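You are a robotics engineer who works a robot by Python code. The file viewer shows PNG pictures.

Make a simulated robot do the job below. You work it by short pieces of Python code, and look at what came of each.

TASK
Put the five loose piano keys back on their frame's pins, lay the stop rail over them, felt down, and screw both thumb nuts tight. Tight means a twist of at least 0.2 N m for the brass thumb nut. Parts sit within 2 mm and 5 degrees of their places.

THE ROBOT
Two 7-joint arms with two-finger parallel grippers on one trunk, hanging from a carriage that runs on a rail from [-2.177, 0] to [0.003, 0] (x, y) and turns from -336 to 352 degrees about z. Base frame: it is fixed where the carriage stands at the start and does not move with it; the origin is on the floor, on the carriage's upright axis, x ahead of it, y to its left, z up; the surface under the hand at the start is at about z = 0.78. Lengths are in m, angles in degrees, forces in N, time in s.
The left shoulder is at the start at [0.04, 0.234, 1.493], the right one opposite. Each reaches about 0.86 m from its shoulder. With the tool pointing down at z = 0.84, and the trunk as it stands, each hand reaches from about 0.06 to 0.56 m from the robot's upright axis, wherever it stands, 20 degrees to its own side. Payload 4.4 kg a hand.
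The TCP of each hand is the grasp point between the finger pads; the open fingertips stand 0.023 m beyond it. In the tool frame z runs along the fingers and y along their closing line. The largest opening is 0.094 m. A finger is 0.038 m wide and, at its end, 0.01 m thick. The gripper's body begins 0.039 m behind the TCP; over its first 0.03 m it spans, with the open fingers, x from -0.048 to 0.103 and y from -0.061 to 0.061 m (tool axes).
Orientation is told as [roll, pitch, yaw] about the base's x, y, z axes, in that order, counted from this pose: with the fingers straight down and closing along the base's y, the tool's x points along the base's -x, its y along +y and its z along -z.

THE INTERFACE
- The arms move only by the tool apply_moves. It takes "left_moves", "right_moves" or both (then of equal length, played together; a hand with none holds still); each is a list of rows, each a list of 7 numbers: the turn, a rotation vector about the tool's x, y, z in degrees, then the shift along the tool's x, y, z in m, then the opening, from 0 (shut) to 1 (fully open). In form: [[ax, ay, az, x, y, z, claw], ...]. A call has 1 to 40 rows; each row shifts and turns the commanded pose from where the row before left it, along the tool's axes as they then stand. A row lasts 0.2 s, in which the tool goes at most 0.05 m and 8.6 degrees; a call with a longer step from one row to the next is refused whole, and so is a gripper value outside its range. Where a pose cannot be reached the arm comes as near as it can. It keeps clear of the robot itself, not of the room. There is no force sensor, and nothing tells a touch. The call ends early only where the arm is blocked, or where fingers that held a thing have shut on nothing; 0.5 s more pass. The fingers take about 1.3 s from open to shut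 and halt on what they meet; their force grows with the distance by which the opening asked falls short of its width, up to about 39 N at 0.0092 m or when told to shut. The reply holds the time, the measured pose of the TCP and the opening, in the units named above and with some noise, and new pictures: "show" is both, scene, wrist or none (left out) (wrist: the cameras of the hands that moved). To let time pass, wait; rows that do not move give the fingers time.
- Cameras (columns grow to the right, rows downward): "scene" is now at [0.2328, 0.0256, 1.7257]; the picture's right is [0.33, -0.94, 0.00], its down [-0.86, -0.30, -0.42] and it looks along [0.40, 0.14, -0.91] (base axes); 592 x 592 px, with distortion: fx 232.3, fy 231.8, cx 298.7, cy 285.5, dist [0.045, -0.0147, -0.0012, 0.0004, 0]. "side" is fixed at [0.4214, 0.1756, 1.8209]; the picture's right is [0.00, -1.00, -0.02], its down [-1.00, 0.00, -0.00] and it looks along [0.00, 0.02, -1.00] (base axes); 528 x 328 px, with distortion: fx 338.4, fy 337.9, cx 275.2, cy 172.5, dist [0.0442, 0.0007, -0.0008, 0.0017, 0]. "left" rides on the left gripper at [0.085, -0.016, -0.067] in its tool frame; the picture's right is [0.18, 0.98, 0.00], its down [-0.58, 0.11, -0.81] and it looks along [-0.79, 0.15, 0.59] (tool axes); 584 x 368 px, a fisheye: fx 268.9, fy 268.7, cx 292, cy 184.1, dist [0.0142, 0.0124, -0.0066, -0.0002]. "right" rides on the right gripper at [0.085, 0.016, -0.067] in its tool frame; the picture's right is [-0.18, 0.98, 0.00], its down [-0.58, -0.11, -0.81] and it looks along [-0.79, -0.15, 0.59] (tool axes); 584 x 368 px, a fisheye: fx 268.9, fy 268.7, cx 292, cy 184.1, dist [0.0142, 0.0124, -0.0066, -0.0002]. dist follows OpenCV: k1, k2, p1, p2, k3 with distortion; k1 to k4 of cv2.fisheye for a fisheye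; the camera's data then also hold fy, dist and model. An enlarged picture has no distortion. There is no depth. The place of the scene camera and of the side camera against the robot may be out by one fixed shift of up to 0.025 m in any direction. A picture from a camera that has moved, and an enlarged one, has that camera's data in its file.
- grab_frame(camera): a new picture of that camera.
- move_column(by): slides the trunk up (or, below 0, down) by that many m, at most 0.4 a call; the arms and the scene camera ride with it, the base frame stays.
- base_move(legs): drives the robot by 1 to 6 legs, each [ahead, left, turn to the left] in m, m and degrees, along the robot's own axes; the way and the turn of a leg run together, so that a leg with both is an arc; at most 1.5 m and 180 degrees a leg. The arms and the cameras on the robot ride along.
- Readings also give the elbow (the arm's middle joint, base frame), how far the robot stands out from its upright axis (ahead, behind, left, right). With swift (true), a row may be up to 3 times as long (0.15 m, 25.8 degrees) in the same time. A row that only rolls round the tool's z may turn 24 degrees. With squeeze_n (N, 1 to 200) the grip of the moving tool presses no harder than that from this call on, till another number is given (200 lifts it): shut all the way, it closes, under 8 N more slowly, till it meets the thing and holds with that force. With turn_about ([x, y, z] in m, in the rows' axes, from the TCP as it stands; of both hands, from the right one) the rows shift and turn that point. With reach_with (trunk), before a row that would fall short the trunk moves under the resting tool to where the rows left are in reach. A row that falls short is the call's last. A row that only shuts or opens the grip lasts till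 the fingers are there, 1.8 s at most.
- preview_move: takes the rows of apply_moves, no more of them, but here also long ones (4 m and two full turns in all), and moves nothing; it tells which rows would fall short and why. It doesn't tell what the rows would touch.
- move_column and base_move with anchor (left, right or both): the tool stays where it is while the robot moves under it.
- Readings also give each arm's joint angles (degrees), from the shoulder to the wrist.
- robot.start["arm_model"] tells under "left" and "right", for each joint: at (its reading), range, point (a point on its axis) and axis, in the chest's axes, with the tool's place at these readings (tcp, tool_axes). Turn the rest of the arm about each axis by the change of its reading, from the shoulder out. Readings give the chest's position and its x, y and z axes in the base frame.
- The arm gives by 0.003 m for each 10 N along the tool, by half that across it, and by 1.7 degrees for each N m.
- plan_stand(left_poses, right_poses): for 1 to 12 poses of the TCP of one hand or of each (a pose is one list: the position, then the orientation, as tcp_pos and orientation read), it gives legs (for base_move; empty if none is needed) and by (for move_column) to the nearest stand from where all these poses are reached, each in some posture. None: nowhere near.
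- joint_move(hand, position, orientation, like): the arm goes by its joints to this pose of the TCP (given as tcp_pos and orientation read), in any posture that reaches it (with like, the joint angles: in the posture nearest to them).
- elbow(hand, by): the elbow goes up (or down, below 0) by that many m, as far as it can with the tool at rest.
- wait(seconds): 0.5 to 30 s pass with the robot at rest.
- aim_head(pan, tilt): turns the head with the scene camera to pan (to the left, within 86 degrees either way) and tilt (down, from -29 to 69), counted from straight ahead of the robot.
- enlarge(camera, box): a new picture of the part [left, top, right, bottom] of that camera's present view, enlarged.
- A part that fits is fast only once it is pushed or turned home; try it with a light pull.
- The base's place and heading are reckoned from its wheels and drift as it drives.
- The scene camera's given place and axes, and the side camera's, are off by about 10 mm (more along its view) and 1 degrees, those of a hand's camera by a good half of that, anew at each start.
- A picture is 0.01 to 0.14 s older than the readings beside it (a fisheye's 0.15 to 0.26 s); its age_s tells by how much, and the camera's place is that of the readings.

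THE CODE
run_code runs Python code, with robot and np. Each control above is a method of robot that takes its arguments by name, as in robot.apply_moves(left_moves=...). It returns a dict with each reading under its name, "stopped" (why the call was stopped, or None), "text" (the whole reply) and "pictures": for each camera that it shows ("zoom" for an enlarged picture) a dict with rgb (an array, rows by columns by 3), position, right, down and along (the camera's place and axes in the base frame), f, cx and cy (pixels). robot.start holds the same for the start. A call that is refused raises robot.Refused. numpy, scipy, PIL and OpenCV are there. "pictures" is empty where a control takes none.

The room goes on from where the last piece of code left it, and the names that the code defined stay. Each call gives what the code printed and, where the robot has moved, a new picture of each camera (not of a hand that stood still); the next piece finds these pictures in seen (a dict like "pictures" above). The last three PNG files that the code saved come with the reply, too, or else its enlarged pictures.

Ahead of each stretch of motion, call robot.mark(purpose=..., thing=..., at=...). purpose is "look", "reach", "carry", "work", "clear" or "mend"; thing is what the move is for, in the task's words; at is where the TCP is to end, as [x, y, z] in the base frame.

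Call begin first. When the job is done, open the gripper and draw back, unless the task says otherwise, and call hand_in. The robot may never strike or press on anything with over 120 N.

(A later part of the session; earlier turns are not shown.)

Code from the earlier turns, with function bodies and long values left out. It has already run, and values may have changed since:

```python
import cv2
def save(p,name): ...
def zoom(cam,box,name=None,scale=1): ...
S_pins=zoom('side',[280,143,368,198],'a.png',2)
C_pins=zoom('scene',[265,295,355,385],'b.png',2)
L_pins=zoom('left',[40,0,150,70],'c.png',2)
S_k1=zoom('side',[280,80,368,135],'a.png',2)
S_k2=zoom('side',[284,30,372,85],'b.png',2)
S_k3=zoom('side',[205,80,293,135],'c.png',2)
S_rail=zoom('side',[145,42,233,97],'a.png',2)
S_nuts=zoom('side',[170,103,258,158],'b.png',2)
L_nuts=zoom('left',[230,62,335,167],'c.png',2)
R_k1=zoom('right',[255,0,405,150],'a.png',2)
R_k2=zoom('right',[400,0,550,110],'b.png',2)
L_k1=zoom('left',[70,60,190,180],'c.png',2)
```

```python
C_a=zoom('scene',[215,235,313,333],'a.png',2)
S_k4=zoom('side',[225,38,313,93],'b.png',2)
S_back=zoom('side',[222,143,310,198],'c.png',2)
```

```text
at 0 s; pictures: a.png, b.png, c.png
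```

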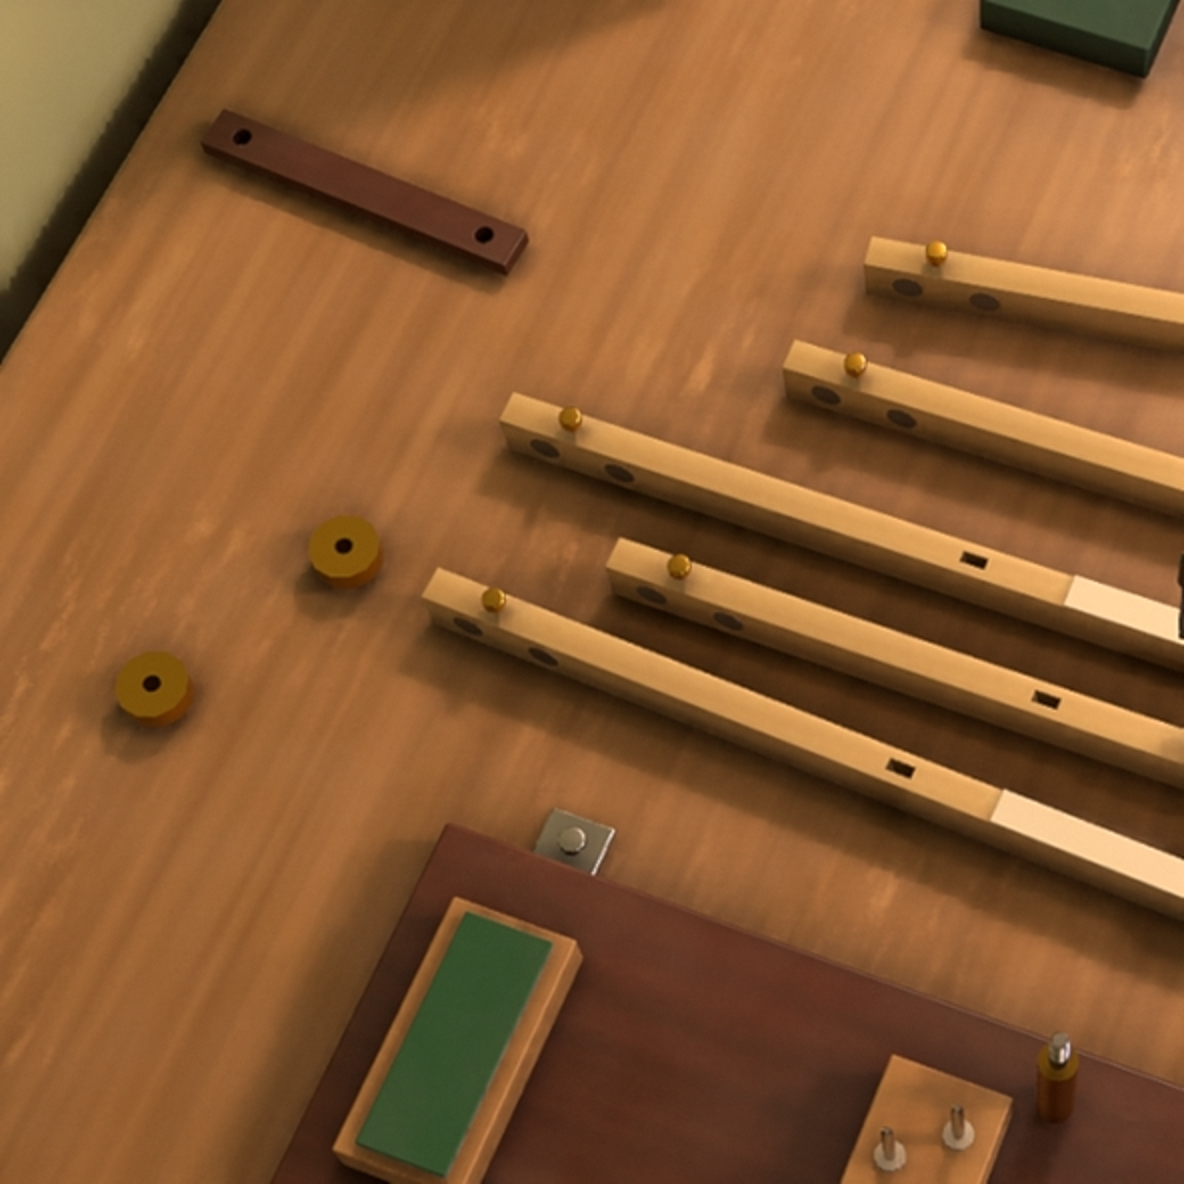

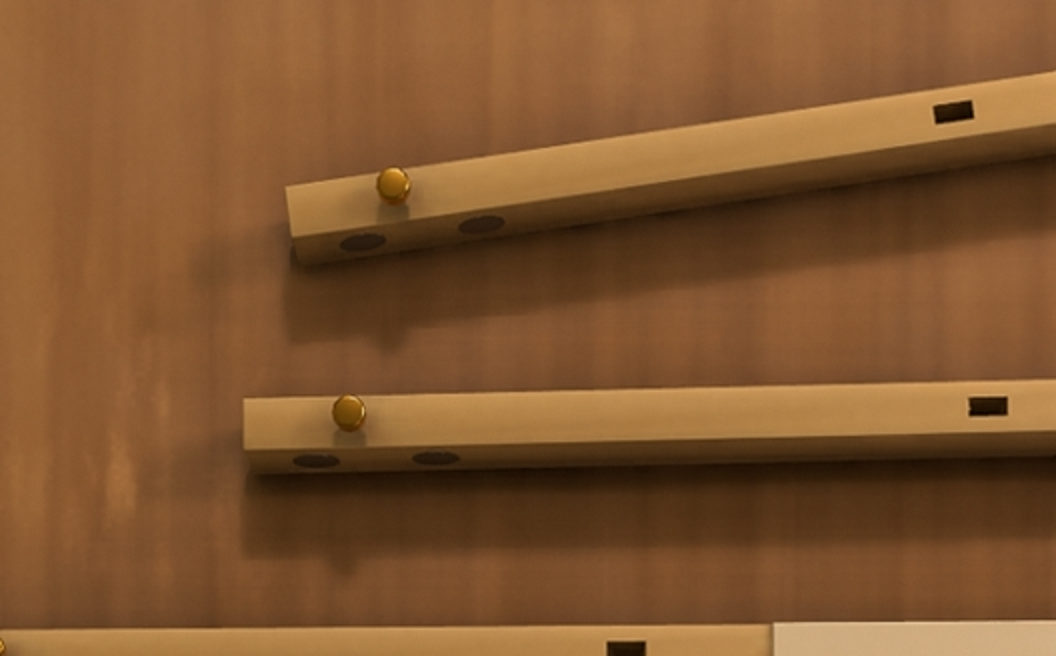

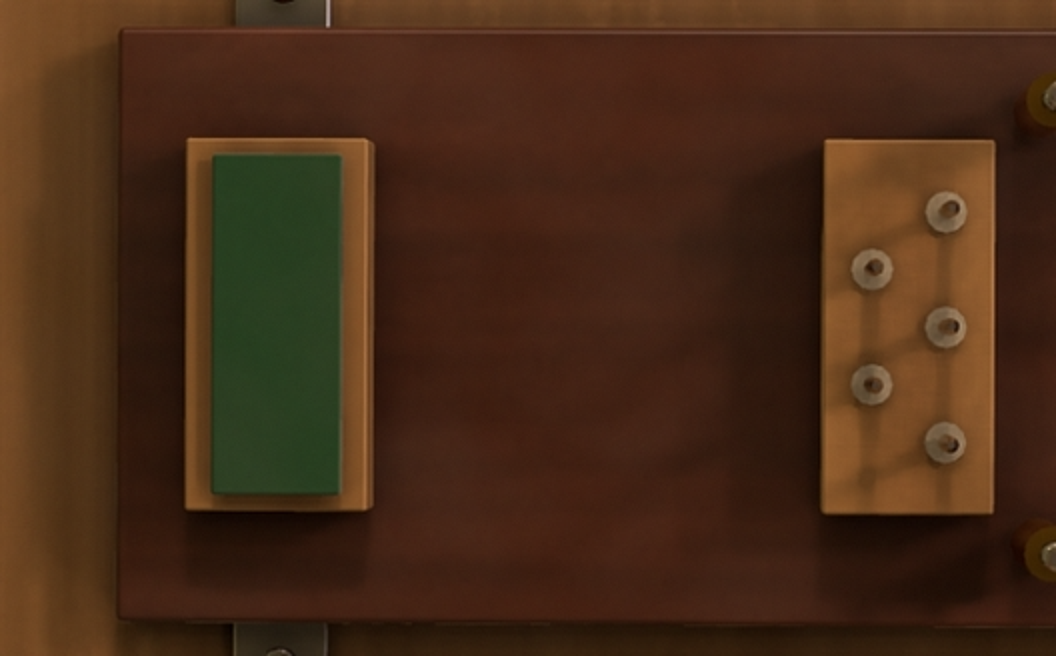

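```python
from scipy.spatial.transform import Rotation as Rot
from scipy.optimize import least_squares
np.set_printoptions(precision=4,suppress=True,linewidth=160)
OBS0=[]
def add0(cam,p,d):
    for k,(u,v) in d.items(): OBS0.append((cam,p,k,u/2,v/2))
add0('side',S_pins,dict(bal_pp=(134,140),bal_pm=(305,141),bal_mp=(132,513),bal_mm=(304,514),fr_pp=(563,144),fr_pm=(920,145),fr_mp=(561,514),fr_mm=(919,516),
 wE=(256,212),wDs=(182,269),wD=(255.5,327),wCs=(181.5,384.5),wC=(255,442.5),gDs=(632,271.5),gCs=(632,386.5),gE=(849,234),tP=(370,94),tM=(367,557),shP=(364,100),shM=(362,554),
 pE=(262,208),pD=(261,326),pC=(261,444),fE=(861,233),fDs=(641,270),fCs=(641,387)))
add0('scene',C_pins,dict(bal_pp=(320,362),bal_pm=(448,409),bal_mp=(203,653),bal_mm=(337,700),fr_pp=(654,495),fr_pm=(935,598),fr_mp=(552,794),fr_mm=(844,904),
 wE=(390,450),wDs=(315,472),wD=(355,539),wCs=(280,563),wC=(319.5,631),gDs=(672,612),gCs=(641,705),gE=(857,646),gD=(832.5,724),gC=(808,804),tP=(501,346),tM=(364,712),shP=(499,368),shM=(365,728),sD=(327,49),D_fp=(848,217),D_fm=(824,283)))
add0('left',L_pins,dict(fr_mm=(414,721),fr_mp=(668,779),fr_pp=(797,1024),bal_mm=(823,826),bal_mp=(929,849),bal_pp=(1006,1077),wC=(869,887),wCs=(930,937),wDs=(955,1008),
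 gC=(506,809),gD=(554,880),gE=(597,944),gCs=(667,869),gDs=(711,946),tM=(684,814),tP=(848,1118),shM=(724,803),shP=(873,1097),pC=(830,904),pD=(867,984),pE=(899,1053),fE=(569,956),fCs=(638,879),fDs=(686,959)))
add0('side',S_k1,dict(sB1=(143.5,321),E_fp=(665,118),E_fm=(665,209),E_ip=(117,124),E_im=(117,175),D_ip=(135,471),D_im=(133,521),lE=(586.5,163.5)))
add0('side',S_k2,dict(sB2=(249,205),sC=(283,499),C_fp=(985,417),C_fm=(986,507),C_ip=(431,468),C_im=(431,520),lC=(906,463),B2_fm=(797,146),B2_fmb=(780,181),C_fmb=(966,535)))
add0('side',S_k3,dict(sE=(865,151),sD=(882,491),E_bp=(128,132),E_bm=(128,182),B1_bp=(371,297),B1_bm=(371,347),D_bp=(146,433),D_bm=(144,484)))
add0('side',S_k4,dict(B2_bp=(286,187),B2_bm=(292,237),C_bp=(244,399),C_bm=(244,450),sB2=(953.5,112),sC=(988,406)))
add0('side',S_rail,dict(rh1=(253,304),rh2=(677,335)))
add0('side',S_nuts,dict(n1=(417.5,167),n2=(261,455.5)))
add0('left',L_nuts,dict(n1=(481,513),n2=(759.5,200),rh2=(449,1010),rh1=(885,1090),D_bm=(280,457),D_bp=(273,511),E_bm=(280,767),E_bp=(275,810)))
add0('right',R_k1,dict(D_fm=(320,168),D_fp=(333,285),D_im=(976,76),D_ip=(967,147),sB1=(931,341),sE=(1090,489),sC=(718.5,766),sB2=(742,959),E_fm=(397,569),E_fp=(408,650),E_im=(941,498),E_ip=(937,545),lE=(476.5,596),
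 C_fm=(139,860),C_fp=(158,918),C_im=(591,775),C_ip=(592,809),lC=(209.5,879.5),C_fmb=(146,816),B2_fm=(340,1052),B2_fmb=(339,1009)))
add0('right',R_k2,dict(n1=(629,756),n2=(908.5,476),rh2=(467,1032),rh1=(648,1013),sD=(154.5,838),D_bm=(568,750),D_bp=(549,781),B1_bm=(393,864),B1_bp=(383,890),E_bm=(474,924),E_bp=(463,947),bal_mp=(198,14),bal_pp=(129,555),wC=(76,188),wCs=(130,258),wD=(65,363),wDs=(114,419),wE=(55,504)))
add0('left',L_k1,dict(tP=(332,236),shP=(387,191),bal_pp=(675,146),D_fm=(297,339),D_fp=(335,412),sD=(948,497),sB1=(855.5,592),sE=(1018,712),sC=(803,802),sB2=(880,934),E_fm=(463,602),E_fp=(494,657),C_fm=(287,731),C_fp=(322,779),lE=(540,639),lC=(361,762),C_fmb=(325,692),B2_fmb=(565,877),pE=(442,95)))
add0('scene',C_a,dict(rh1=(242,136),rh2=(484,235),n1=(344,546),n2=(152,683.5),sE=(974,560),sB1=(1046.5,700),sD=(901,768.5),D_bp=(438,568),D_bm=(423,596),B1_bp=(620,538),B1_bm=(607,566),E_bp=(514,393),E_bm=(500,420),C_bp=(795,340),C_bm=(783,367),B2_bp=(873,237),B2_bm=(864,264)))
def camR(p):
    R=np.array([p['right'],p['down'],p['along']]).T
    U,_,V=np.linalg.svd(R); return U@V
def ray(p,u,v):
    d=camR(p)@np.array([(u-p['cx'])/p['f'],(v-p['cy'])/p['f'],1]); return d/np.linalg.norm(d)
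names=sorted({o[2] for o in OBS0}); cams=['side','scene','left','right']
X0={}
for c,p,k,u,v in OBS0:
    if c=='side' or k not in X0:
        d=ray(p,u,v); X0[k]=p['position']+d*(0.81-p['position'][2])/d[2]
def res(x,show=False):
    r=[]
    C={c:x[6*i:6*i+6] for i,c in enumerate(cams)}
    P=dict(zip(names,x[24:].reshape(-1,3)))
    RR={c:Rot.from_rotvec(C[c][3:]).as_matrix() for c in cams}
    for (c,p,k,u,v),d0 in zip(OBS0,D0):
        d=RR[c]@d0; w=P[k]-p['position']-C[c][:3]; n=np.linalg.norm(w)
        e=(w/n-d)/(0.0004 if c=='side' else 0.0006)
        if show and np.linalg.norm(e)>2: print(c,k,np.linalg.norm(e))
        r.extend(e)
    for c in cams:
        s=(0.015,0.017) if c in('side','scene') else (0.004,0.008)
        r.extend(C[c][:3]/s[0]); r.extend(C[c][3:]/s[1])
    for g in (['sD','sE','sC','sB1','sB2']+[k for k in names if k.endswith('_bp') or k.endswith('_bm')],['n1','n2'],['rh1','rh2'],['wC','wD','wE','wCs','wDs'],['gC','gD','gE','gCs','gDs'],['tP','tM'],['shP','shM']):
        z=np.array([P[k][2] for k in g]); r.extend((z-z.mean())/0.0002)
    return np.array(r)
D0=[ray(p,u,v) for c,p,k,u,v in OBS0]
x0=np.r_[np.zeros(24),np.concatenate([X0[k] for k in names])]
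sol=least_squares(res,x0,loss='soft_l1',x_scale=0.01,max_nfev=30)
res(sol.x,True)
print(sol.x[:24].reshape(4,6))
P0=dict(zip(names,sol.x[24:].reshape(-1,3)))
for k in names: print(k,P0[k])
```

```text
side bal_mm 4.416916727311719
side fr_mp 2.422458293303211
side fr_mm 2.2591388944093467
side tP 9.562307565990984
side pC 2.000695355595638
scene tP 7.728714981610931
scene tM 2.9075348169016024
scene shP 2.935631610605974
scene D_fp 5.739067156684298
scene D_fm 2.4342291132583607
left fr_mp 2.347764582013188
left bal_mp 2.2250070915913915
left bal_pp 2.499478595171854
left wC 3.3901671775606714
left wCs 4.173647114153763
left wDs 2.7081699404466955
left tM 2.026474929727835
side C_fmb 3.578673222130145
side D_bp 2.0937434179630516
right D_fp 14.573373072544557
right sB2 2.0747965441448146
right bal_mp 2.6095954732051543
left tP 3.201354630628153
left shP 2.111216760507367
left D_fp 8.801153944089126
left sD 5.066086820771006
left sB1 3.1987621982179304
left sC 2.2551702424172833
left sB2 6.248888089912993
[[ 0.0041 -0.0053 -0.0018  0.0047  0.0054 -0.0005]
 [ 0.0073  0.0033 -0.0059 -0.0007 -0.0086  0.013 ]
 [-0.0189 -0.0041 -0.0021 -0.0052 -0.0139 -0.0081]
 [ 0.0006 -0.0101  0.0016  0.0112 -0.0153 -0.0141]]
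B1_bm [0.6149 0.3166 0.8045]
B1_bp [0.6272 0.317  0.8045]
B2_bm [0.7668 0.2762 0.8045]
B2_bp [0.7794 0.2776 0.8045]
B2_fm [ 0.8082 -0.0233  0.8071]
B2_fmb [ 0.8059 -0.0225  0.789 ]
C_bm [0.7139 0.2882 0.8045]
C_bp [0.7265 0.2883 0.8045]
C_fm [ 0.7183 -0.0694  0.8076]
C_fmb [ 0.7179 -0.068   0.7864]
C_fp [ 0.7399 -0.069   0.8089]
C_im [0.7166 0.0664 0.8081]
C_ip [0.7303 0.0663 0.8052]
D_bm [0.5807 0.3745 0.8045]
D_bp [0.5927 0.3739 0.8045]
D_fm [0.5597 0.0158 0.8007]
D_fp [0.5784 0.0148 0.8005]
D_im [0.57   0.1521 0.805 ]
D_ip [0.5823 0.1518 0.8057]
E_bm [0.6567 0.3783 0.8045]
E_bp [0.669  0.3785 0.8046]
E_fm [0.6475 0.0199 0.8048]
E_fp [0.6697 0.0197 0.8057]
E_im [0.6564 0.1558 0.807 ]
E_ip [0.6689 0.1563 0.8063]
bal_mm [0.385  0.1112 0.8094]
bal_mp [0.384  0.1535 0.8111]
bal_pm [0.4766 0.1101 0.8144]
bal_pp [0.4769 0.1525 0.8145]
fCs [0.4155 0.0277 0.82  ]
fDs [0.4442 0.0279 0.8215]
fE [ 0.4531 -0.0261  0.8212]
fr_mm [ 0.3836 -0.0452  0.7953]
fr_mp [0.3842 0.0443 0.7946]
fr_pm [ 0.4755 -0.0442  0.804 ]
fr_pp [0.4765 0.044  0.7991]
gC [ 0.4056 -0.0259  0.8028]
gCs [0.4156 0.0278 0.8028]
gD [ 0.4295 -0.0265  0.8028]
gDs [0.4444 0.0274 0.8029]
gE [ 0.4536 -0.0269  0.8029]
lC [ 0.7287 -0.0498  0.8089]
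lE [0.6584 0.0393 0.8059]
n1 [0.5928 0.4132 0.7956]
n2 [0.519  0.4533 0.7955]
pC [0.4021 0.1214 0.8411]
pD [0.4306 0.1216 0.8421]
pE [0.459  0.1217 0.8434]
rh1 [0.7425 0.5297 0.7966]
rh2 [0.7334 0.4215 0.7965]
sB1 [0.6201 0.1496 0.8044]
sB2 [0.7966 0.1115 0.8048]
sC [0.7234 0.1029 0.8046]
sD [0.5776 0.1885 0.8043]
sE [0.6631 0.1928 0.8045]
shM [0.3753 0.0986 0.8417]
shP [0.4851 0.0969 0.8419]
tM [0.3755 0.0977 0.8613]
tP [0.4867 0.094  0.8613]
wC [0.4014 0.1228 0.8158]
wCs [0.4159 0.141  0.8158]
wD [0.4302 0.1228 0.8159]
wDs [0.4448 0.1409 0.816 ]
wE [0.4589 0.1226 0.8159]
at 0 s; pictures: none, as the robot has not moved
```

```python
sol=least_squares(res,x0,method='lm')
res(sol.x,True); print(sol.cost, len(sol.fun))
print(sol.x[:24].reshape(4,6))
P0=dict(zip(names,sol.x[24:].reshape(-1,3)))
for k in names: print(k,P0[k])
L_f1=zoom('left',[110,100,250,280],'a.png',2)
L_f2=zoom('left',[360,125,490,285],'b.png',2)
C_f=zoom('scene',[110,235,210,335],'c.png',2)
```

```text
left bal_pp 2.4172949007510947
left wCs 2.043341227046846
side C_fmb 2.6450876229845646
right E_bm 2.321681704929642
left tP 2.190789882886384
64.6478420565308 639
[[-0.0023 -0.0004 -0.008   0.0071 -0.0048  0.0027]
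 [ 0.0079  0.0117 -0.0168 -0.0015 -0.0148  0.0163]
 [-0.0072 -0.0008  0.0037 -0.0004  0.0108  0.0004]
 [ 0.0068  0.     -0.002   0.0062 -0.0091 -0.015 ]]
B1_bm [0.6192 0.325  0.7974]
B1_bp [0.6315 0.3254 0.7975]
B2_bm [0.772  0.2851 0.7974]
B2_bp [0.7846 0.2866 0.7974]
B2_fm [ 0.8154 -0.016   0.7977]
B2_fmb [ 0.8151 -0.0158  0.776 ]
C_bm [0.7187 0.297  0.7974]
C_bp [0.7314 0.2971 0.7974]
C_fm [ 0.7253 -0.0626  0.7978]
C_fmb [ 0.7253 -0.0619  0.7756]
C_fp [ 0.7475 -0.0625  0.7982]
C_im [0.7223 0.0743 0.7998]
C_ip [0.7361 0.0742 0.7967]
D_bm [0.585  0.3826 0.7975]
D_bp [0.597  0.3821 0.7975]
D_fm [0.5632 0.0239 0.7976]
D_fp [0.5855 0.0228 0.7982]
D_im [0.5741 0.1601 0.7995]
D_ip [0.5863 0.1598 0.8001]
E_bm [0.661  0.3869 0.7973]
E_bp [0.6732 0.387  0.7974]
E_fm [0.6523 0.0276 0.7982]
E_fp [0.6749 0.0274 0.7983]
E_im [0.6612 0.1641 0.7995]
E_ip [0.6737 0.1645 0.7991]
bal_mm [0.3886 0.1181 0.8116]
bal_mp [0.388  0.16   0.8125]
bal_pm [0.4802 0.1178 0.8144]
bal_pp [0.4803 0.1596 0.8138]
fCs [0.4196 0.0361 0.8222]
fDs [0.4482 0.0362 0.8228]
fE [ 0.4573 -0.0173  0.8222]
fr_mm [ 0.388  -0.036   0.7986]
fr_mp [0.3882 0.0525 0.7977]
fr_pm [ 0.4802 -0.036   0.8001]
fr_pp [0.4803 0.0521 0.7989]
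gC [ 0.4098 -0.0177  0.8043]
gCs [0.4197 0.0359 0.8043]
gD [ 0.4335 -0.0178  0.8043]
gDs [0.4482 0.0358 0.8044]
gE [ 0.4576 -0.0179  0.8043]
lC [ 0.7359 -0.043   0.7988]
lE [0.6633 0.0471 0.799 ]
n1 [0.5969 0.4216 0.7887]
n2 [0.523  0.4616 0.7887]
pC [0.4056 0.1297 0.8452]
pD [0.434  0.1298 0.8452]
pE [0.4625 0.1298 0.8451]
rh1 [0.7483 0.5407 0.7859]
rh2 [0.7393 0.4316 0.7859]
sB1 [0.6247 0.1577 0.7974]
sB2 [0.8021 0.1197 0.7975]
sC [0.7284 0.111  0.7974]
sD [0.5822 0.1965 0.7974]
sE [0.6677 0.201  0.7975]
shM [0.3795 0.1055 0.8434]
shP [0.4883 0.1054 0.8433]
tM [0.3795 0.1059 0.8661]
tP [0.4884 0.1054 0.8662]
wC [0.4056 0.1299 0.8162]
wCs [0.4199 0.148  0.8162]
wD [0.4341 0.13   0.8163]
wDs [0.4485 0.1479 0.8164]
wE [0.4625 0.1298 0.8162]
at 0 s; pictures: a.png, b.png, c.png
```

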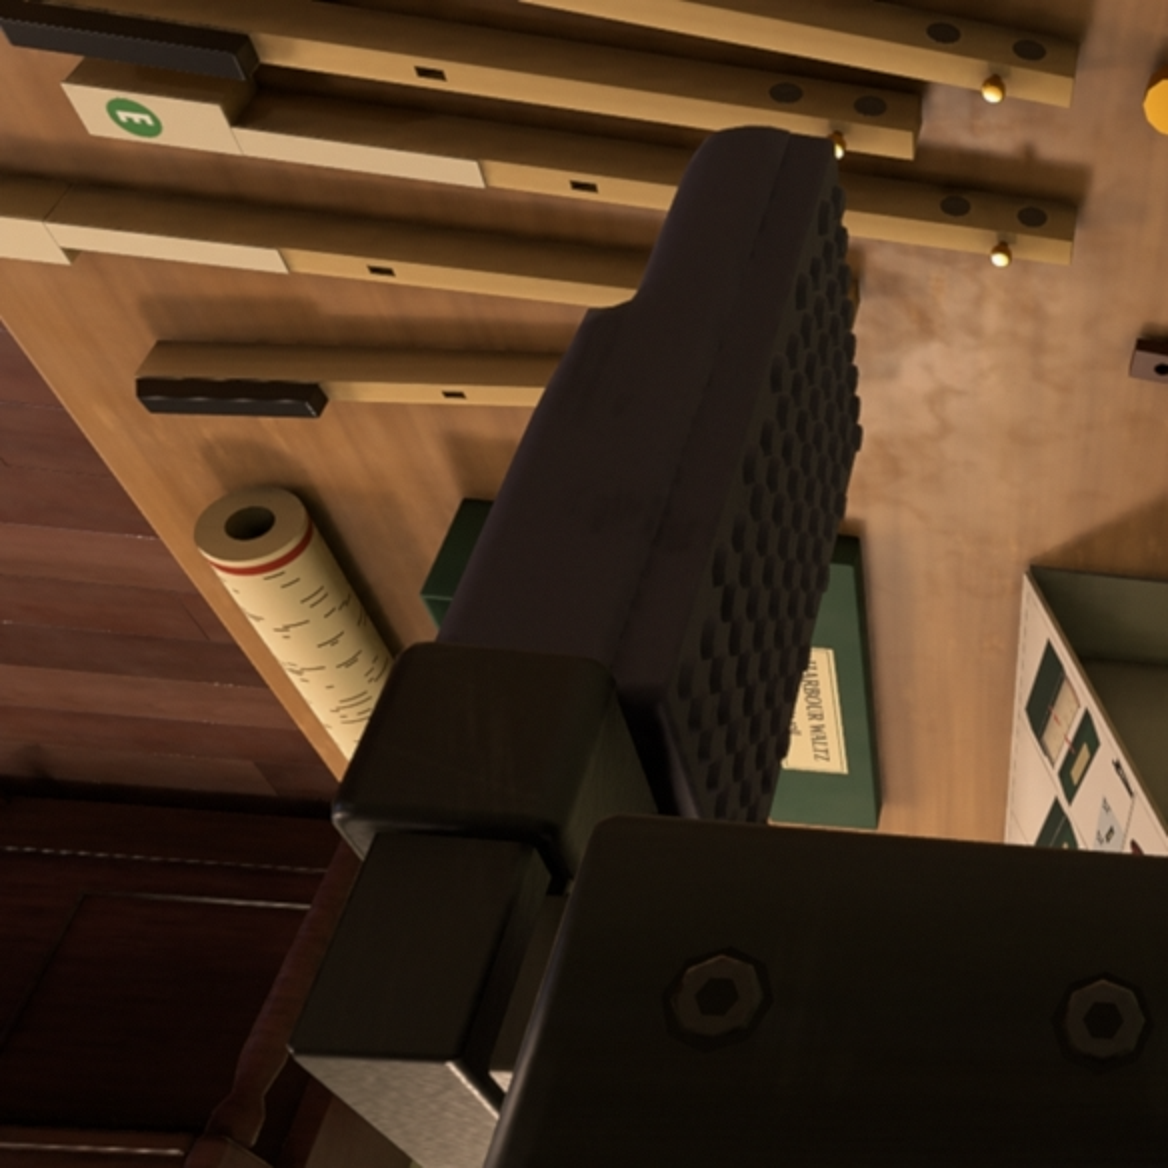

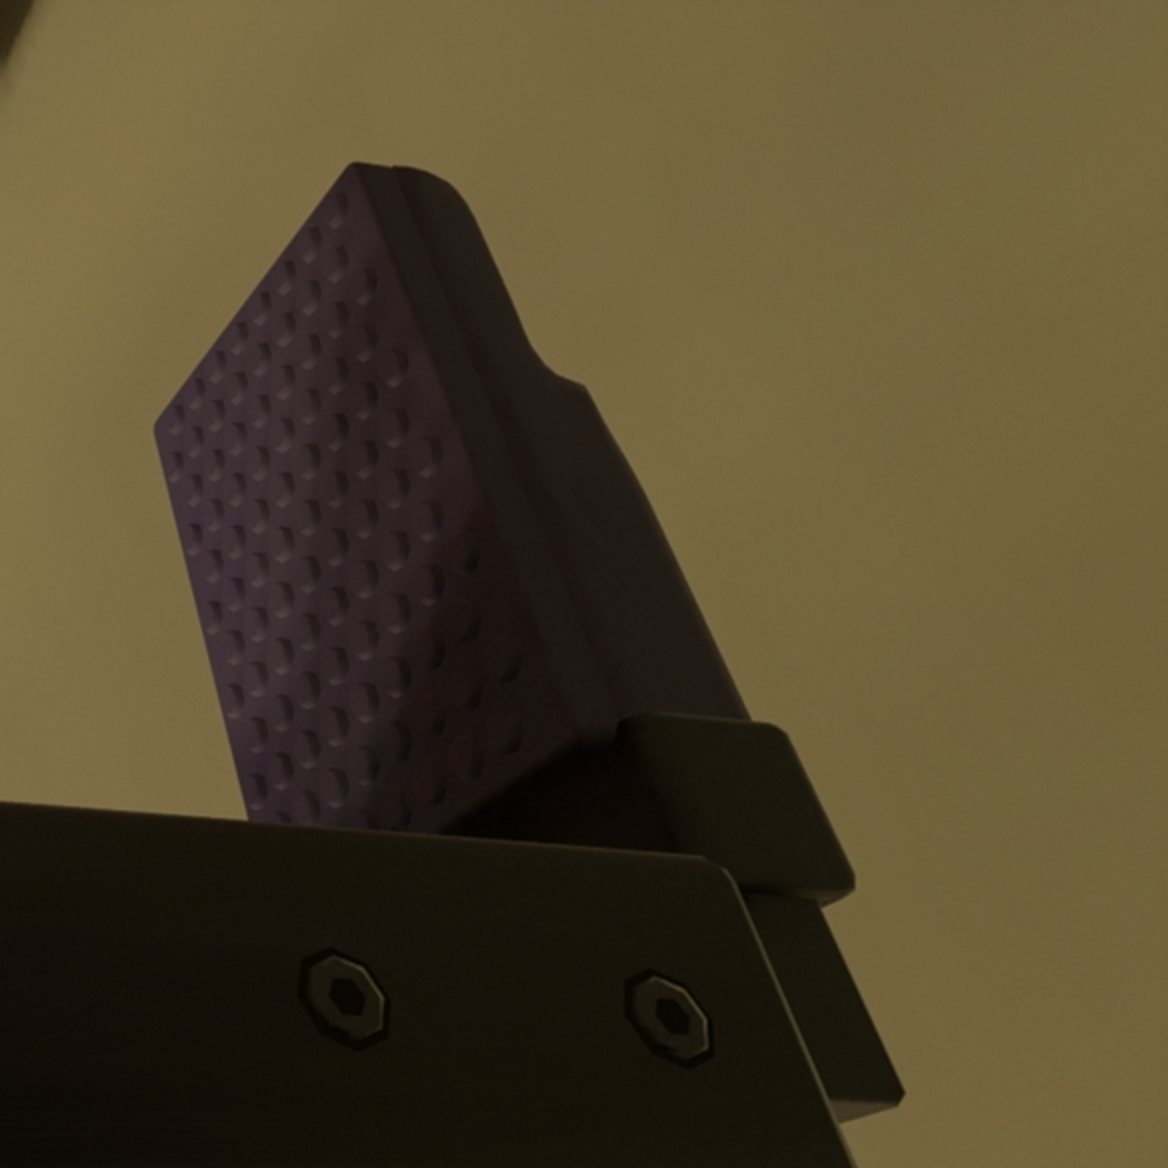

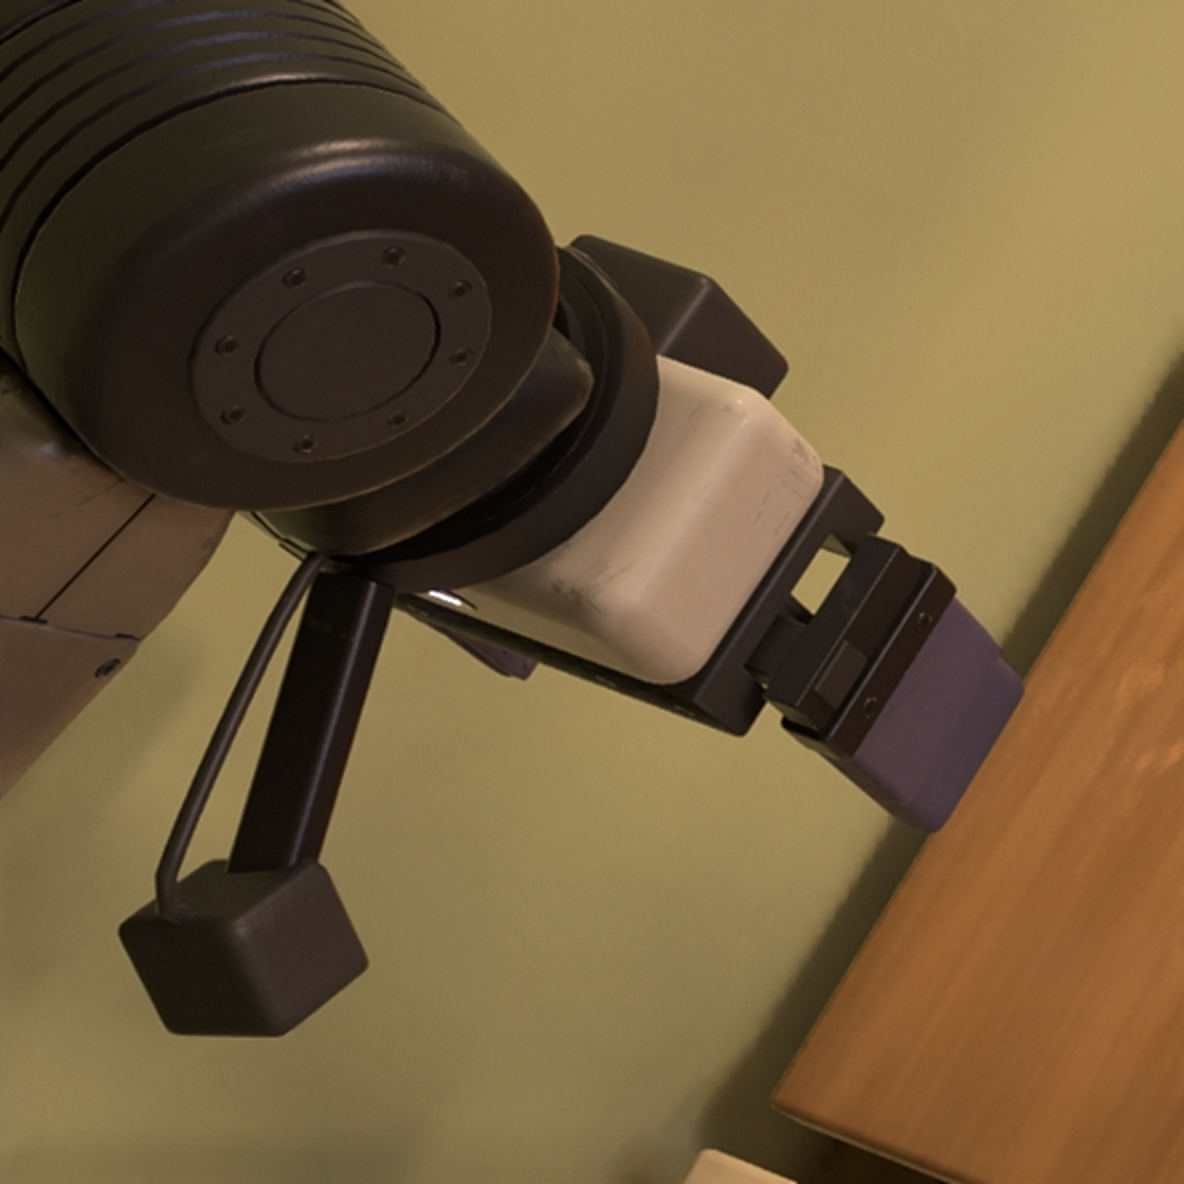

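```python
st=robot.start['pictures']
print({k:v for k,v in st['scene'].items() if k!='rgb'})
def ray_d(p,u,v):
    K=np.array([[p['f'],0,p['cx']],[0,p.get('fy',p['f']),p['cy']],[0,0,1]])
    pt=np.array([[[u,v]]],float)
    if 'dist' not in p: x,y=(u-p['cx'])/p['f'],(v-p['cy'])/p['f']
    elif 'fish' in str(p.get('model')): x,y=cv2.fisheye.undistortPoints(pt,K,np.array(p['dist'],float))[0,0]
    else: x,y=cv2.undistortPoints(pt,K,np.array(p['dist'],float))[0,0]
    d=camR(p)@np.array([x,y,1]); return d/np.linalg.norm(d)
def tri(rays):
    A=np.zeros((3,3));b=np.zeros(3)
    for o,d in rays:
        M=np.eye(3)-np.outer(d,d);A+=M;b+=M@o
    return np.linalg.solve(A,b)
def onz(p,u,v,z):
    d=ray_d(p,u,v); return p['position']+d*(z-p['position'][2])/d[2]
sc,sd=st['scene'],st['side']
print('sign bottom',tri([(sc['position'],ray_d(sc,199,382)),(sd['position'],ray_d(sd,217,259))]))
print('sign top',tri([(sc['position'],ray_d(sc,112,357)),(sd['position'],ray_d(sd,126,289))]))
print('sign2 bottom',onz(sd,220,12,0.775),onz(sd,156,13,0.775))
print('table back edge',onz(S_rail,49,150,0.775),'wall/floor',onz(S_rail,15,150,0.0),onz(S_rail,15,150,0.1))
print('table front',onz(sd,371,60,0.775))
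poses=[[0.812,0.044,0.822,0,0,-82],[0.742,0.47,0.80,0,0,-95],[0.405,0.072,0.89,0,0,-90],[0.405,0.072,0.84,0,0,-90],[0.38,0.105,0.88,0,0,0],[0.523,0.46,0.80,0,0,0],[0.73,0.053,0.80,0,0,-90]]
print(robot.plan_stand(left_poses=poses)['text'])
print(robot.plan_stand(right_poses=[p[:5]+[p[5]+180 if p[5] else 0] for p in poses])['text'])
rs=[robot.grab_frame(camera='left') for i in range(6)]
print(rs[0]['text']); print(rs[0].keys())
for r in rs: print(r['pictures']['left']['position'],r['pictures']['left']['along'])
```

```text
{'position': array([0.2328, 0.0256, 1.7257]), 'right': array([ 0.3297, -0.9441,  0.    ]), 'down': array([-0.8565, -0.2991, -0.4207]), 'along': array([ 0.3971,  0.1387, -0.9072]), 'f': 232.3, 'cx': 298.7, 'cy': 285.5, 'fy': 231.8, 'dist': array([ 0.045 , -0.0147, -0.0012,  0.0004,  0.    ]), 'model': 'radial', 'age_s': 0.025}
sign bottom [0.155  0.3829 0.7847]
sign top [0.1577 0.5336 1.0559]
sign2 bottom [0.9198 0.3703 0.775 ] [0.9171 0.5677 0.775 ]
table back edge [0.7525 0.5793 0.775 ] wall/floor [0.9981 0.9095 0.    ] [0.9664 0.8692 0.1   ]
table front [ 0.7687 -0.0915  0.775 ]
legs: None
by: None
legs: None
by: None
taken
dict_keys(['stopped', 'text', 'taken', 'pictures'])
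[0.2771 0.4015 1.2309] [ 0.7923  0.1488 -0.5917]
[0.2771 0.4015 1.2309] [ 0.7923  0.1488 -0.5917]
[0.2771 0.4015 1.2309] [ 0.7923  0.1488 -0.5917]
[0.2771 0.4015 1.2309] [ 0.7923  0.1488 -0.5917]
[0.2771 0.4015 1.2309] [ 0.7923  0.1488 -0.5917]
[0.2771 0.4015 1.2309] [ 0.7923  0.1488 -0.5917]
at 0 s; pictures: scene, side
```

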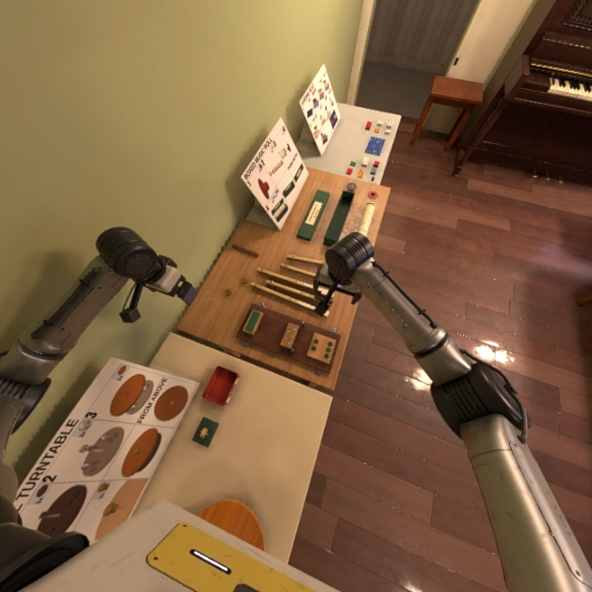

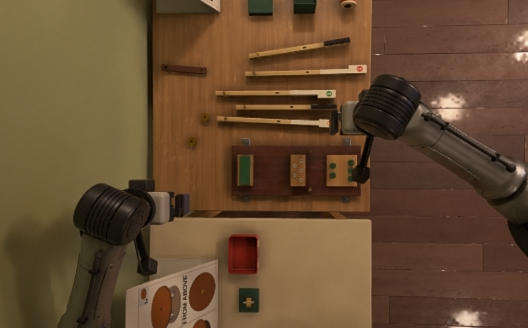

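```python
for p in poses:
    print(p, robot.plan_stand(left_poses=[p])['text'].replace('\n',' '), '| R', robot.plan_stand(right_poses=[p[:5]+[p[5]+180 if p[5] else 0]])['text'].replace('\n',' '))
for idx in ([0,2,3],[1,2,3],[6,2,3],[0,1],[4,5]):
    print(idx, robot.plan_stand(left_poses=[poses[i] for i in idx])['text'].replace('\n',' '))
```

```text
[0.812, 0.044, 0.822, 0, 0, -82] legs: [[0.0, 0.0, -60.0]] by: -0.4 | R legs: [[0.0, 0.0, 60.0]] by: -0.4
[0.742, 0.47, 0.8, 0, 0, -95] legs: [[0.0, 0.0, -60.0]] by: -0.4 | R legs: None by: None
[0.405, 0.072, 0.89, 0, 0, -90] legs: [] by: -0.1 | R legs: [] by: -0.2
[0.405, 0.072, 0.84, 0, 0, -90] legs: [] by: -0.1 | R legs: [] by: -0.2
[0.38, 0.105, 0.88, 0, 0, 0] legs: [] by: -0.1 | R legs: [] by: -0.2
[0.523, 0.46, 0.8, 0, 0, 0] legs: [] by: -0.4 | R legs: [[0.0, 0.0, 90.0]] by: -0.3
[0.73, 0.053, 0.8, 0, 0, -90] legs: [[0.0, 0.0, -60.0]] by: -0.3 | R legs: [[0.0, 0.0, 60.0]] by: -0.4
[0, 2, 3] legs: [[0.0, 0.0, -60.0]] by: -0.2
[1, 2, 3] legs: None by: None
[6, 2, 3] legs: [[0.0, 0.0, -30.0]] by: -0.4
[0, 1] legs: [[0.0, 0.0, -60.0]] by: -0.4
[4, 5] legs: [] by: -0.4
at 0 s; pictures: scene, side
```

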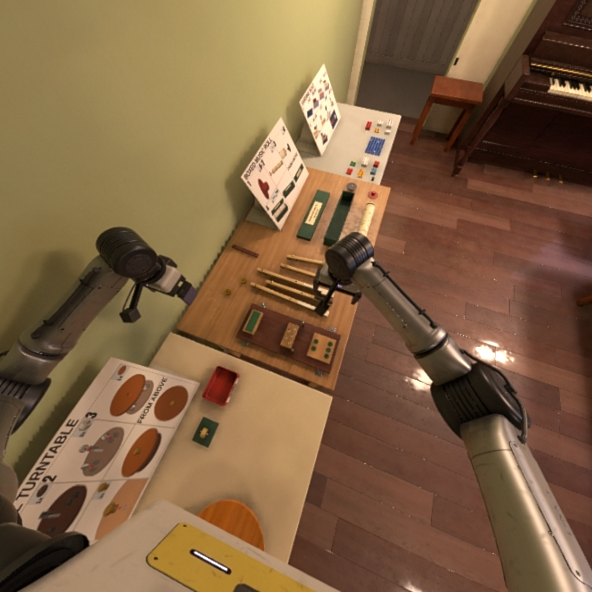

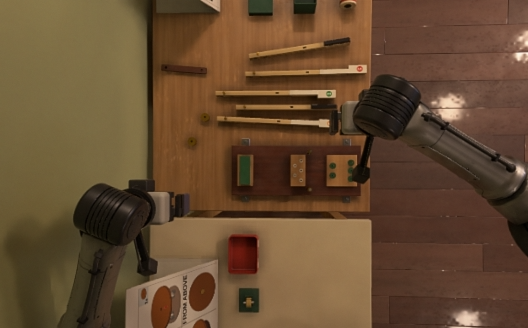

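```python
AM=robot.start['arm_model']
R0=np.diag([-1.,1,-1])
def Rori(o): return Rot.from_euler('xyz',o,degrees=True).as_matrix()@R0
def ori(R): return Rot.from_matrix(R@R0).as_euler('xyz',degrees=True)
def fk(h,q):
    m=AM[h]; R=np.eye(3); t=np.zeros(3); pts=[]
    for i in range(7):
        a=np.array(m['axis'][i]); a=a/np.linalg.norm(a); p=np.array(m['point'][i])
        pts.append(R@p+t)
        Ri=cv2.Rodrigues(a*np.radians(q[i]-m['at'][i]))[0]
        t=t+R@(p-Ri@p); R=R@Ri
    return R@np.array(m['tcp'])+t, R@np.array(m['tool_axes']).T, pts
def ik(h,pos,o,head,cz,q0=None):
    Rc=Rot.from_euler('z',head,degrees=True).as_matrix()
    pc=Rc.T@(np.array(pos)-[0,0,cz]); Rt=Rc.T@Rori(o)
    rg=np.array(AM[h]['range']); mid=rg.mean(1); hw=(rg[:,1]-rg[:,0])/2
    def f(q):
        p,R,_=fk(h,q)
        return np.r_[(p-pc)*1000,cv2.Rodrigues(R@Rt.T)[0].ravel()*300,((q-mid)/hw)**3*0.5]
    s=least_squares(f,np.array(AM[h]['at'] if q0 is None else q0),bounds=(rg[:,0],rg[:,1]),max_nfev=150)
    p,R,pts=fk(h,s.x)
    return s.x,np.linalg.norm(s.fun[:6]),Rc@pts[3]+[0,0,cz]
for head,cz in ((-40,1.21),(-45,1.22),(-50,1.25),(-35,1.17)):
    print(head,cz)
    for p in poses:
        q,e,el=ik('left',p[:3],p[3:],head,cz)
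        print('  ',p,np.round(q),round(e,2),np.round(el,2))
```

```text
-40 1.21
   [0.812, 0.044, 0.822, 0, 0, -82] [ 53.  42. -44.  40.  59. -81. -53.] 0.0 [0.52 0.18 1.05]
   [0.742, 0.47, 0.8, 0, 0, -95] [  10.   63.    8.   32.   60.  -77. -108.] 0.0 [0.44 0.37 1.05]
   [0.405, 0.072, 0.89, 0, 0, -90] [  -8.   59.  -15.  143.   53. -101.    1.] 0.01 [0.39 0.4  1.01]
   [0.405, 0.072, 0.84, 0, 0, -90] [ -9.  59. -23. 137.  47. -93.   0.] 0.0 [0.38 0.4  1.01]
   [0.38, 0.105, 0.88, 0, 0, 0] [ -22.   37.    5.  144.   41. -115.   69.] 13.74 [0.26 0.38 0.92]
   [0.523, 0.46, 0.8, 0, 0, 0] [-35.  32.  57.  95.  46. -96.  -2.] 0.0 [0.2  0.43 0.95]
   [0.73, 0.053, 0.8, 0, 0, -90] [ 37.  53. -44.  70.  63. -80. -43.] 0.0 [0.49 0.27 1.03]
-45 1.22
   [0.812, 0.044, 0.822, 0, 0, -82] [ 42.  47. -30.  47.  54. -83. -52.] 0.0 [0.52 0.18 1.04]
   [0.742, 0.47, 0.8, 0, 0, -95] [  -0.   61.   27.   31.   53.  -78. -112.] 0.01 [0.45 0.35 1.05]
   [0.405, 0.072, 0.89, 0, 0, -90] [-19.  70. -13. 144.  53. -87.   9.] 1.98 [0.43 0.4  1.09]
   [0.405, 0.072, 0.84, 0, 0, -90] [-24.  57.  -9. 138.  44. -91.  -2.] 0.0 [0.37 0.4  1.02]
   [0.38, 0.105, 0.88, 0, 0, 0] [ -29.   28.   15.  144.   36. -115.   61.] 18.75 [0.23 0.36 0.92]
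   [0.523, 0.46, 0.8, 0, 0, 0] [-38.  27.  63.  93.  45. -95.  -6.] 0.0 [0.2  0.41 0.96]
   [0.73, 0.053, 0.8, 0, 0, -90] [ 27.  57. -34.  73.  63. -79. -42.] 0.0 [0.5  0.27 1.04]
-50 1.25
   [0.812, 0.044, 0.822, 0, 0, -82] [ 33.  50. -21.  47.  53. -81. -53.] 0.0 [0.52 0.18 1.06]
   [0.742, 0.47, 0.8, 0, 0, -95] [   2.   63.   27.   14.   56.  -70. -122.] 0.03 [0.49 0.31 1.09]
   [0.405, 0.072, 0.89, 0, 0, -90] [-38.  64.   1. 143.  46. -85.   6.] 0.0 [0.42 0.39 1.1 ]
   [0.405, 0.072, 0.84, 0, 0, -90] [-35.  60.  -7. 136.  40. -81.   3.] 0.0 [0.4  0.39 1.08]
   [0.38, 0.105, 0.88, 0, 0, 0] [ -33.   10.   26.  144.   24. -115.   43.] 7.15 [0.15 0.3  0.93]
   [0.523, 0.46, 0.8, 0, 0, 0] [-40.  23.  67.  88.  45. -90.  -9.] 0.0 [0.21 0.39 0.99]
   [0.73, 0.053, 0.8, 0, 0, -90] [ 13.  57. -20.  72.  60. -77. -44.] 0.0 [0.49 0.26 1.05]
-35 1.17
   [0.812, 0.044, 0.822, 0, 0, -82] [ 61.  37. -51.  38.  60. -84. -53.] 0.0 [0.52 0.18 1.03]
   [0.742, 0.47, 0.8, 0, 0, -95] [  20.   65.   -8.   39.   65.  -80. -103.] 0.0 [0.43 0.4  1.03]
   [0.405, 0.072, 0.89, 0, 0, -90] [   9.   58.  -24.  143.   60. -108.    3.] 0.0 [0.39 0.39 0.97]
   [0.405, 0.072, 0.84, 0, 0, -90] [   0.   52.  -21.  139.   50. -106.   -4.] 0.0 [0.36 0.39 0.93]
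   [0.38, 0.105, 0.88, 0, 0, 0] [  -7.   48.   -7.  144.   54. -115.   81.] 20.98 [0.33 0.4  0.92]
   [0.523, 0.46, 0.8, 0, 0, 0] [ -33.   38.   53.   99.   49. -101.    2.] 0.0 [0.2  0.45 0.92]
   [0.73, 0.053, 0.8, 0, 0, -90] [ 48.  50. -52.  70.  64. -84. -43.] 0.0 [0.49 0.27 1.01]
at 0 s; pictures: none, as the robot has not moved
```

```python
for p in poses:
    q,e,el=ik('left',p[:3],p[3:],-52,1.29)
    print('  ',p,np.round(q),round(e,2),np.round(el,2))
robot.mark(purpose='reach',thing='piano key D',at=[0.55,-0.03,0.96])
r=robot.base_move(legs=[[0,0,-52]]); print(r['text']); RD1=r
g=robot.grab_frame(camera='left'); G1=g['pictures']['left']; save(G1,'a.png')
```

```text
[0.812, 0.044, 0.822, 0, 0, -82] [ 31.  48. -19.  40.  53. -75. -57.] 0.0 [0.52 0.15 1.08]
   [0.742, 0.47, 0.8, 0, 0, -95] [  -1.   60.   29.   10.   57.  -64. -124.] 15.89 [0.49 0.3  1.12]
   [0.405, 0.072, 0.89, 0, 0, -90] [-40.  65.  -5. 138.  41. -77.   8.] 0.0 [0.43 0.38 1.15]
   [0.405, 0.072, 0.84, 0, 0, -90] [-35.  60. -12. 131.  36. -74.   4.] 0.0 [0.41 0.38 1.12]
   [0.38, 0.105, 0.88, 0, 0, 0] [-43.  21.  19. 140.  28. -99.  57.] 0.0 [0.19 0.37 1.02]
   [0.523, 0.46, 0.8, 0, 0, 0] [-44.  24.  61.  82.  50. -80.  -8.] 0.0 [0.21 0.39 1.04]
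   [0.73, 0.053, 0.8, 0, 0, -90] [  8.  49.  -8.  67.  52. -78. -50.] 0.0 [0.47 0.23 1.05]
time_s: 2.8
left_tcp_pos: [0.5506, -0.021, 1.1633]
left_orientation: [0.0, 0.1, -51.3]
left_finger_gap: 0.094
left_joint angles: [-2.6, 48.0, 1.4, 120.2, 51.5, -108.3, 22.2]
left_elbow: [0.4406, 0.2758, 1.2394]
right_tcp_pos: [0.3414, -0.3881, 1.1435]
right_orientation: [-0.1, 0.1, -51.3]
right_finger_gap: 0.0941
right_joint angles: [50.4, 6.3, -62.9, 81.0, 46.9, -100.7, 60.6]
right_elbow: [0.0184, -0.421, 1.2653]
trunk travel left (down, up): [-0.63, 0.14]
robot x, y, heading: [-0.0022, -0.0009, -51.3]
stands out: [0.569, 0.094, 0.595, 0.324]
chest position: [0.0002, 0.0001, 1.4937]
chest axes: [[0.6244, -0.7811, 0.0], [0.7811, 0.6244, 0.0001], [0.0, -0.0001, 1.0]]
head pan, tilt: [19.3, 65.1]
at 3 s; pictures: scene, right, left, side, a.png
```

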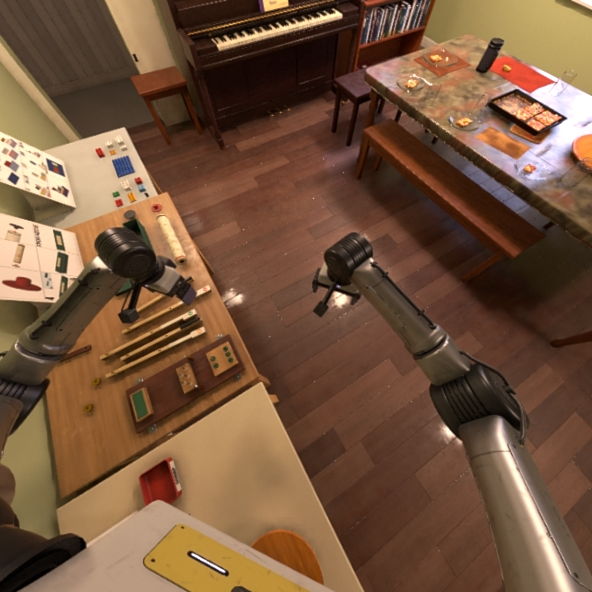

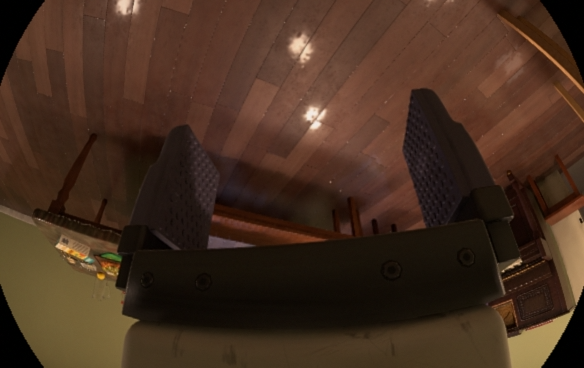

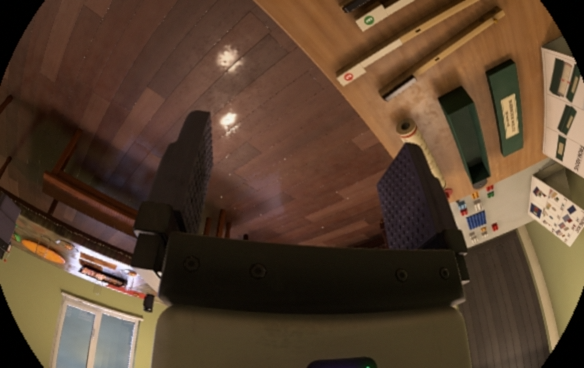

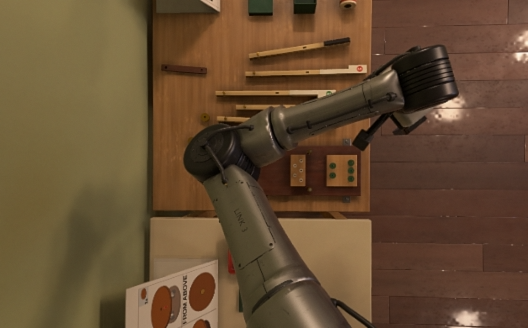

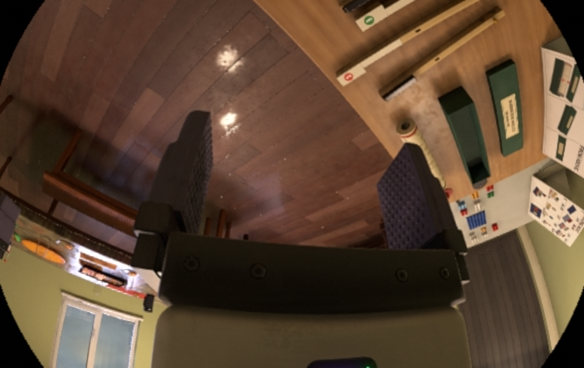

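```python
L1a=zoom('left',[325,0,425,100],'a.png',2)
L1b=zoom('left',[400,0,520,80],'b.png',2)
C1a=zoom('scene',[150,305,248,403],'c.png',2)
C1b=zoom('scene',[55,325,170,440])
S_pins2=zoom('side',[280,143,368,198])
for p in (L1a,L1b,C1a): print({k:v for k,v in p.items() if k!='rgb'})
```

```text
{'position': array([0.4855, 0.0345, 1.2317]), 'right': array([0.6531, 0.7573, 0.0012]), 'down': array([ 0.4464, -0.3864,  0.8071]), 'along': array([ 0.6117, -0.5266, -0.5905]), 'f': 1027.5, 'cx': -104.8, 'cy': 917.7, 'age_s': 0.221}
{'position': array([0.4855, 0.0345, 1.2317]), 'right': array([0.6531, 0.7573, 0.0012]), 'down': array([ 0.4464, -0.3864,  0.8071]), 'along': array([ 0.6117, -0.5266, -0.5905]), 'f': 606.4, 'cx': -270.9, 'cy': 767.8, 'age_s': 0.221}
{'position': array([ 0.1652, -0.166 ,  1.7257]), 'right': array([-0.5315, -0.847 , -0.0001]), 'down': array([-0.7684,  0.4822, -0.4207]), 'along': array([ 0.3564, -0.2235, -0.9072]), 'f': 1415.4, 'cx': 895.2, 'cy': -118.3, 'age_s': 0.035}
at 3 s; pictures: a.png, b.png, c.png
```

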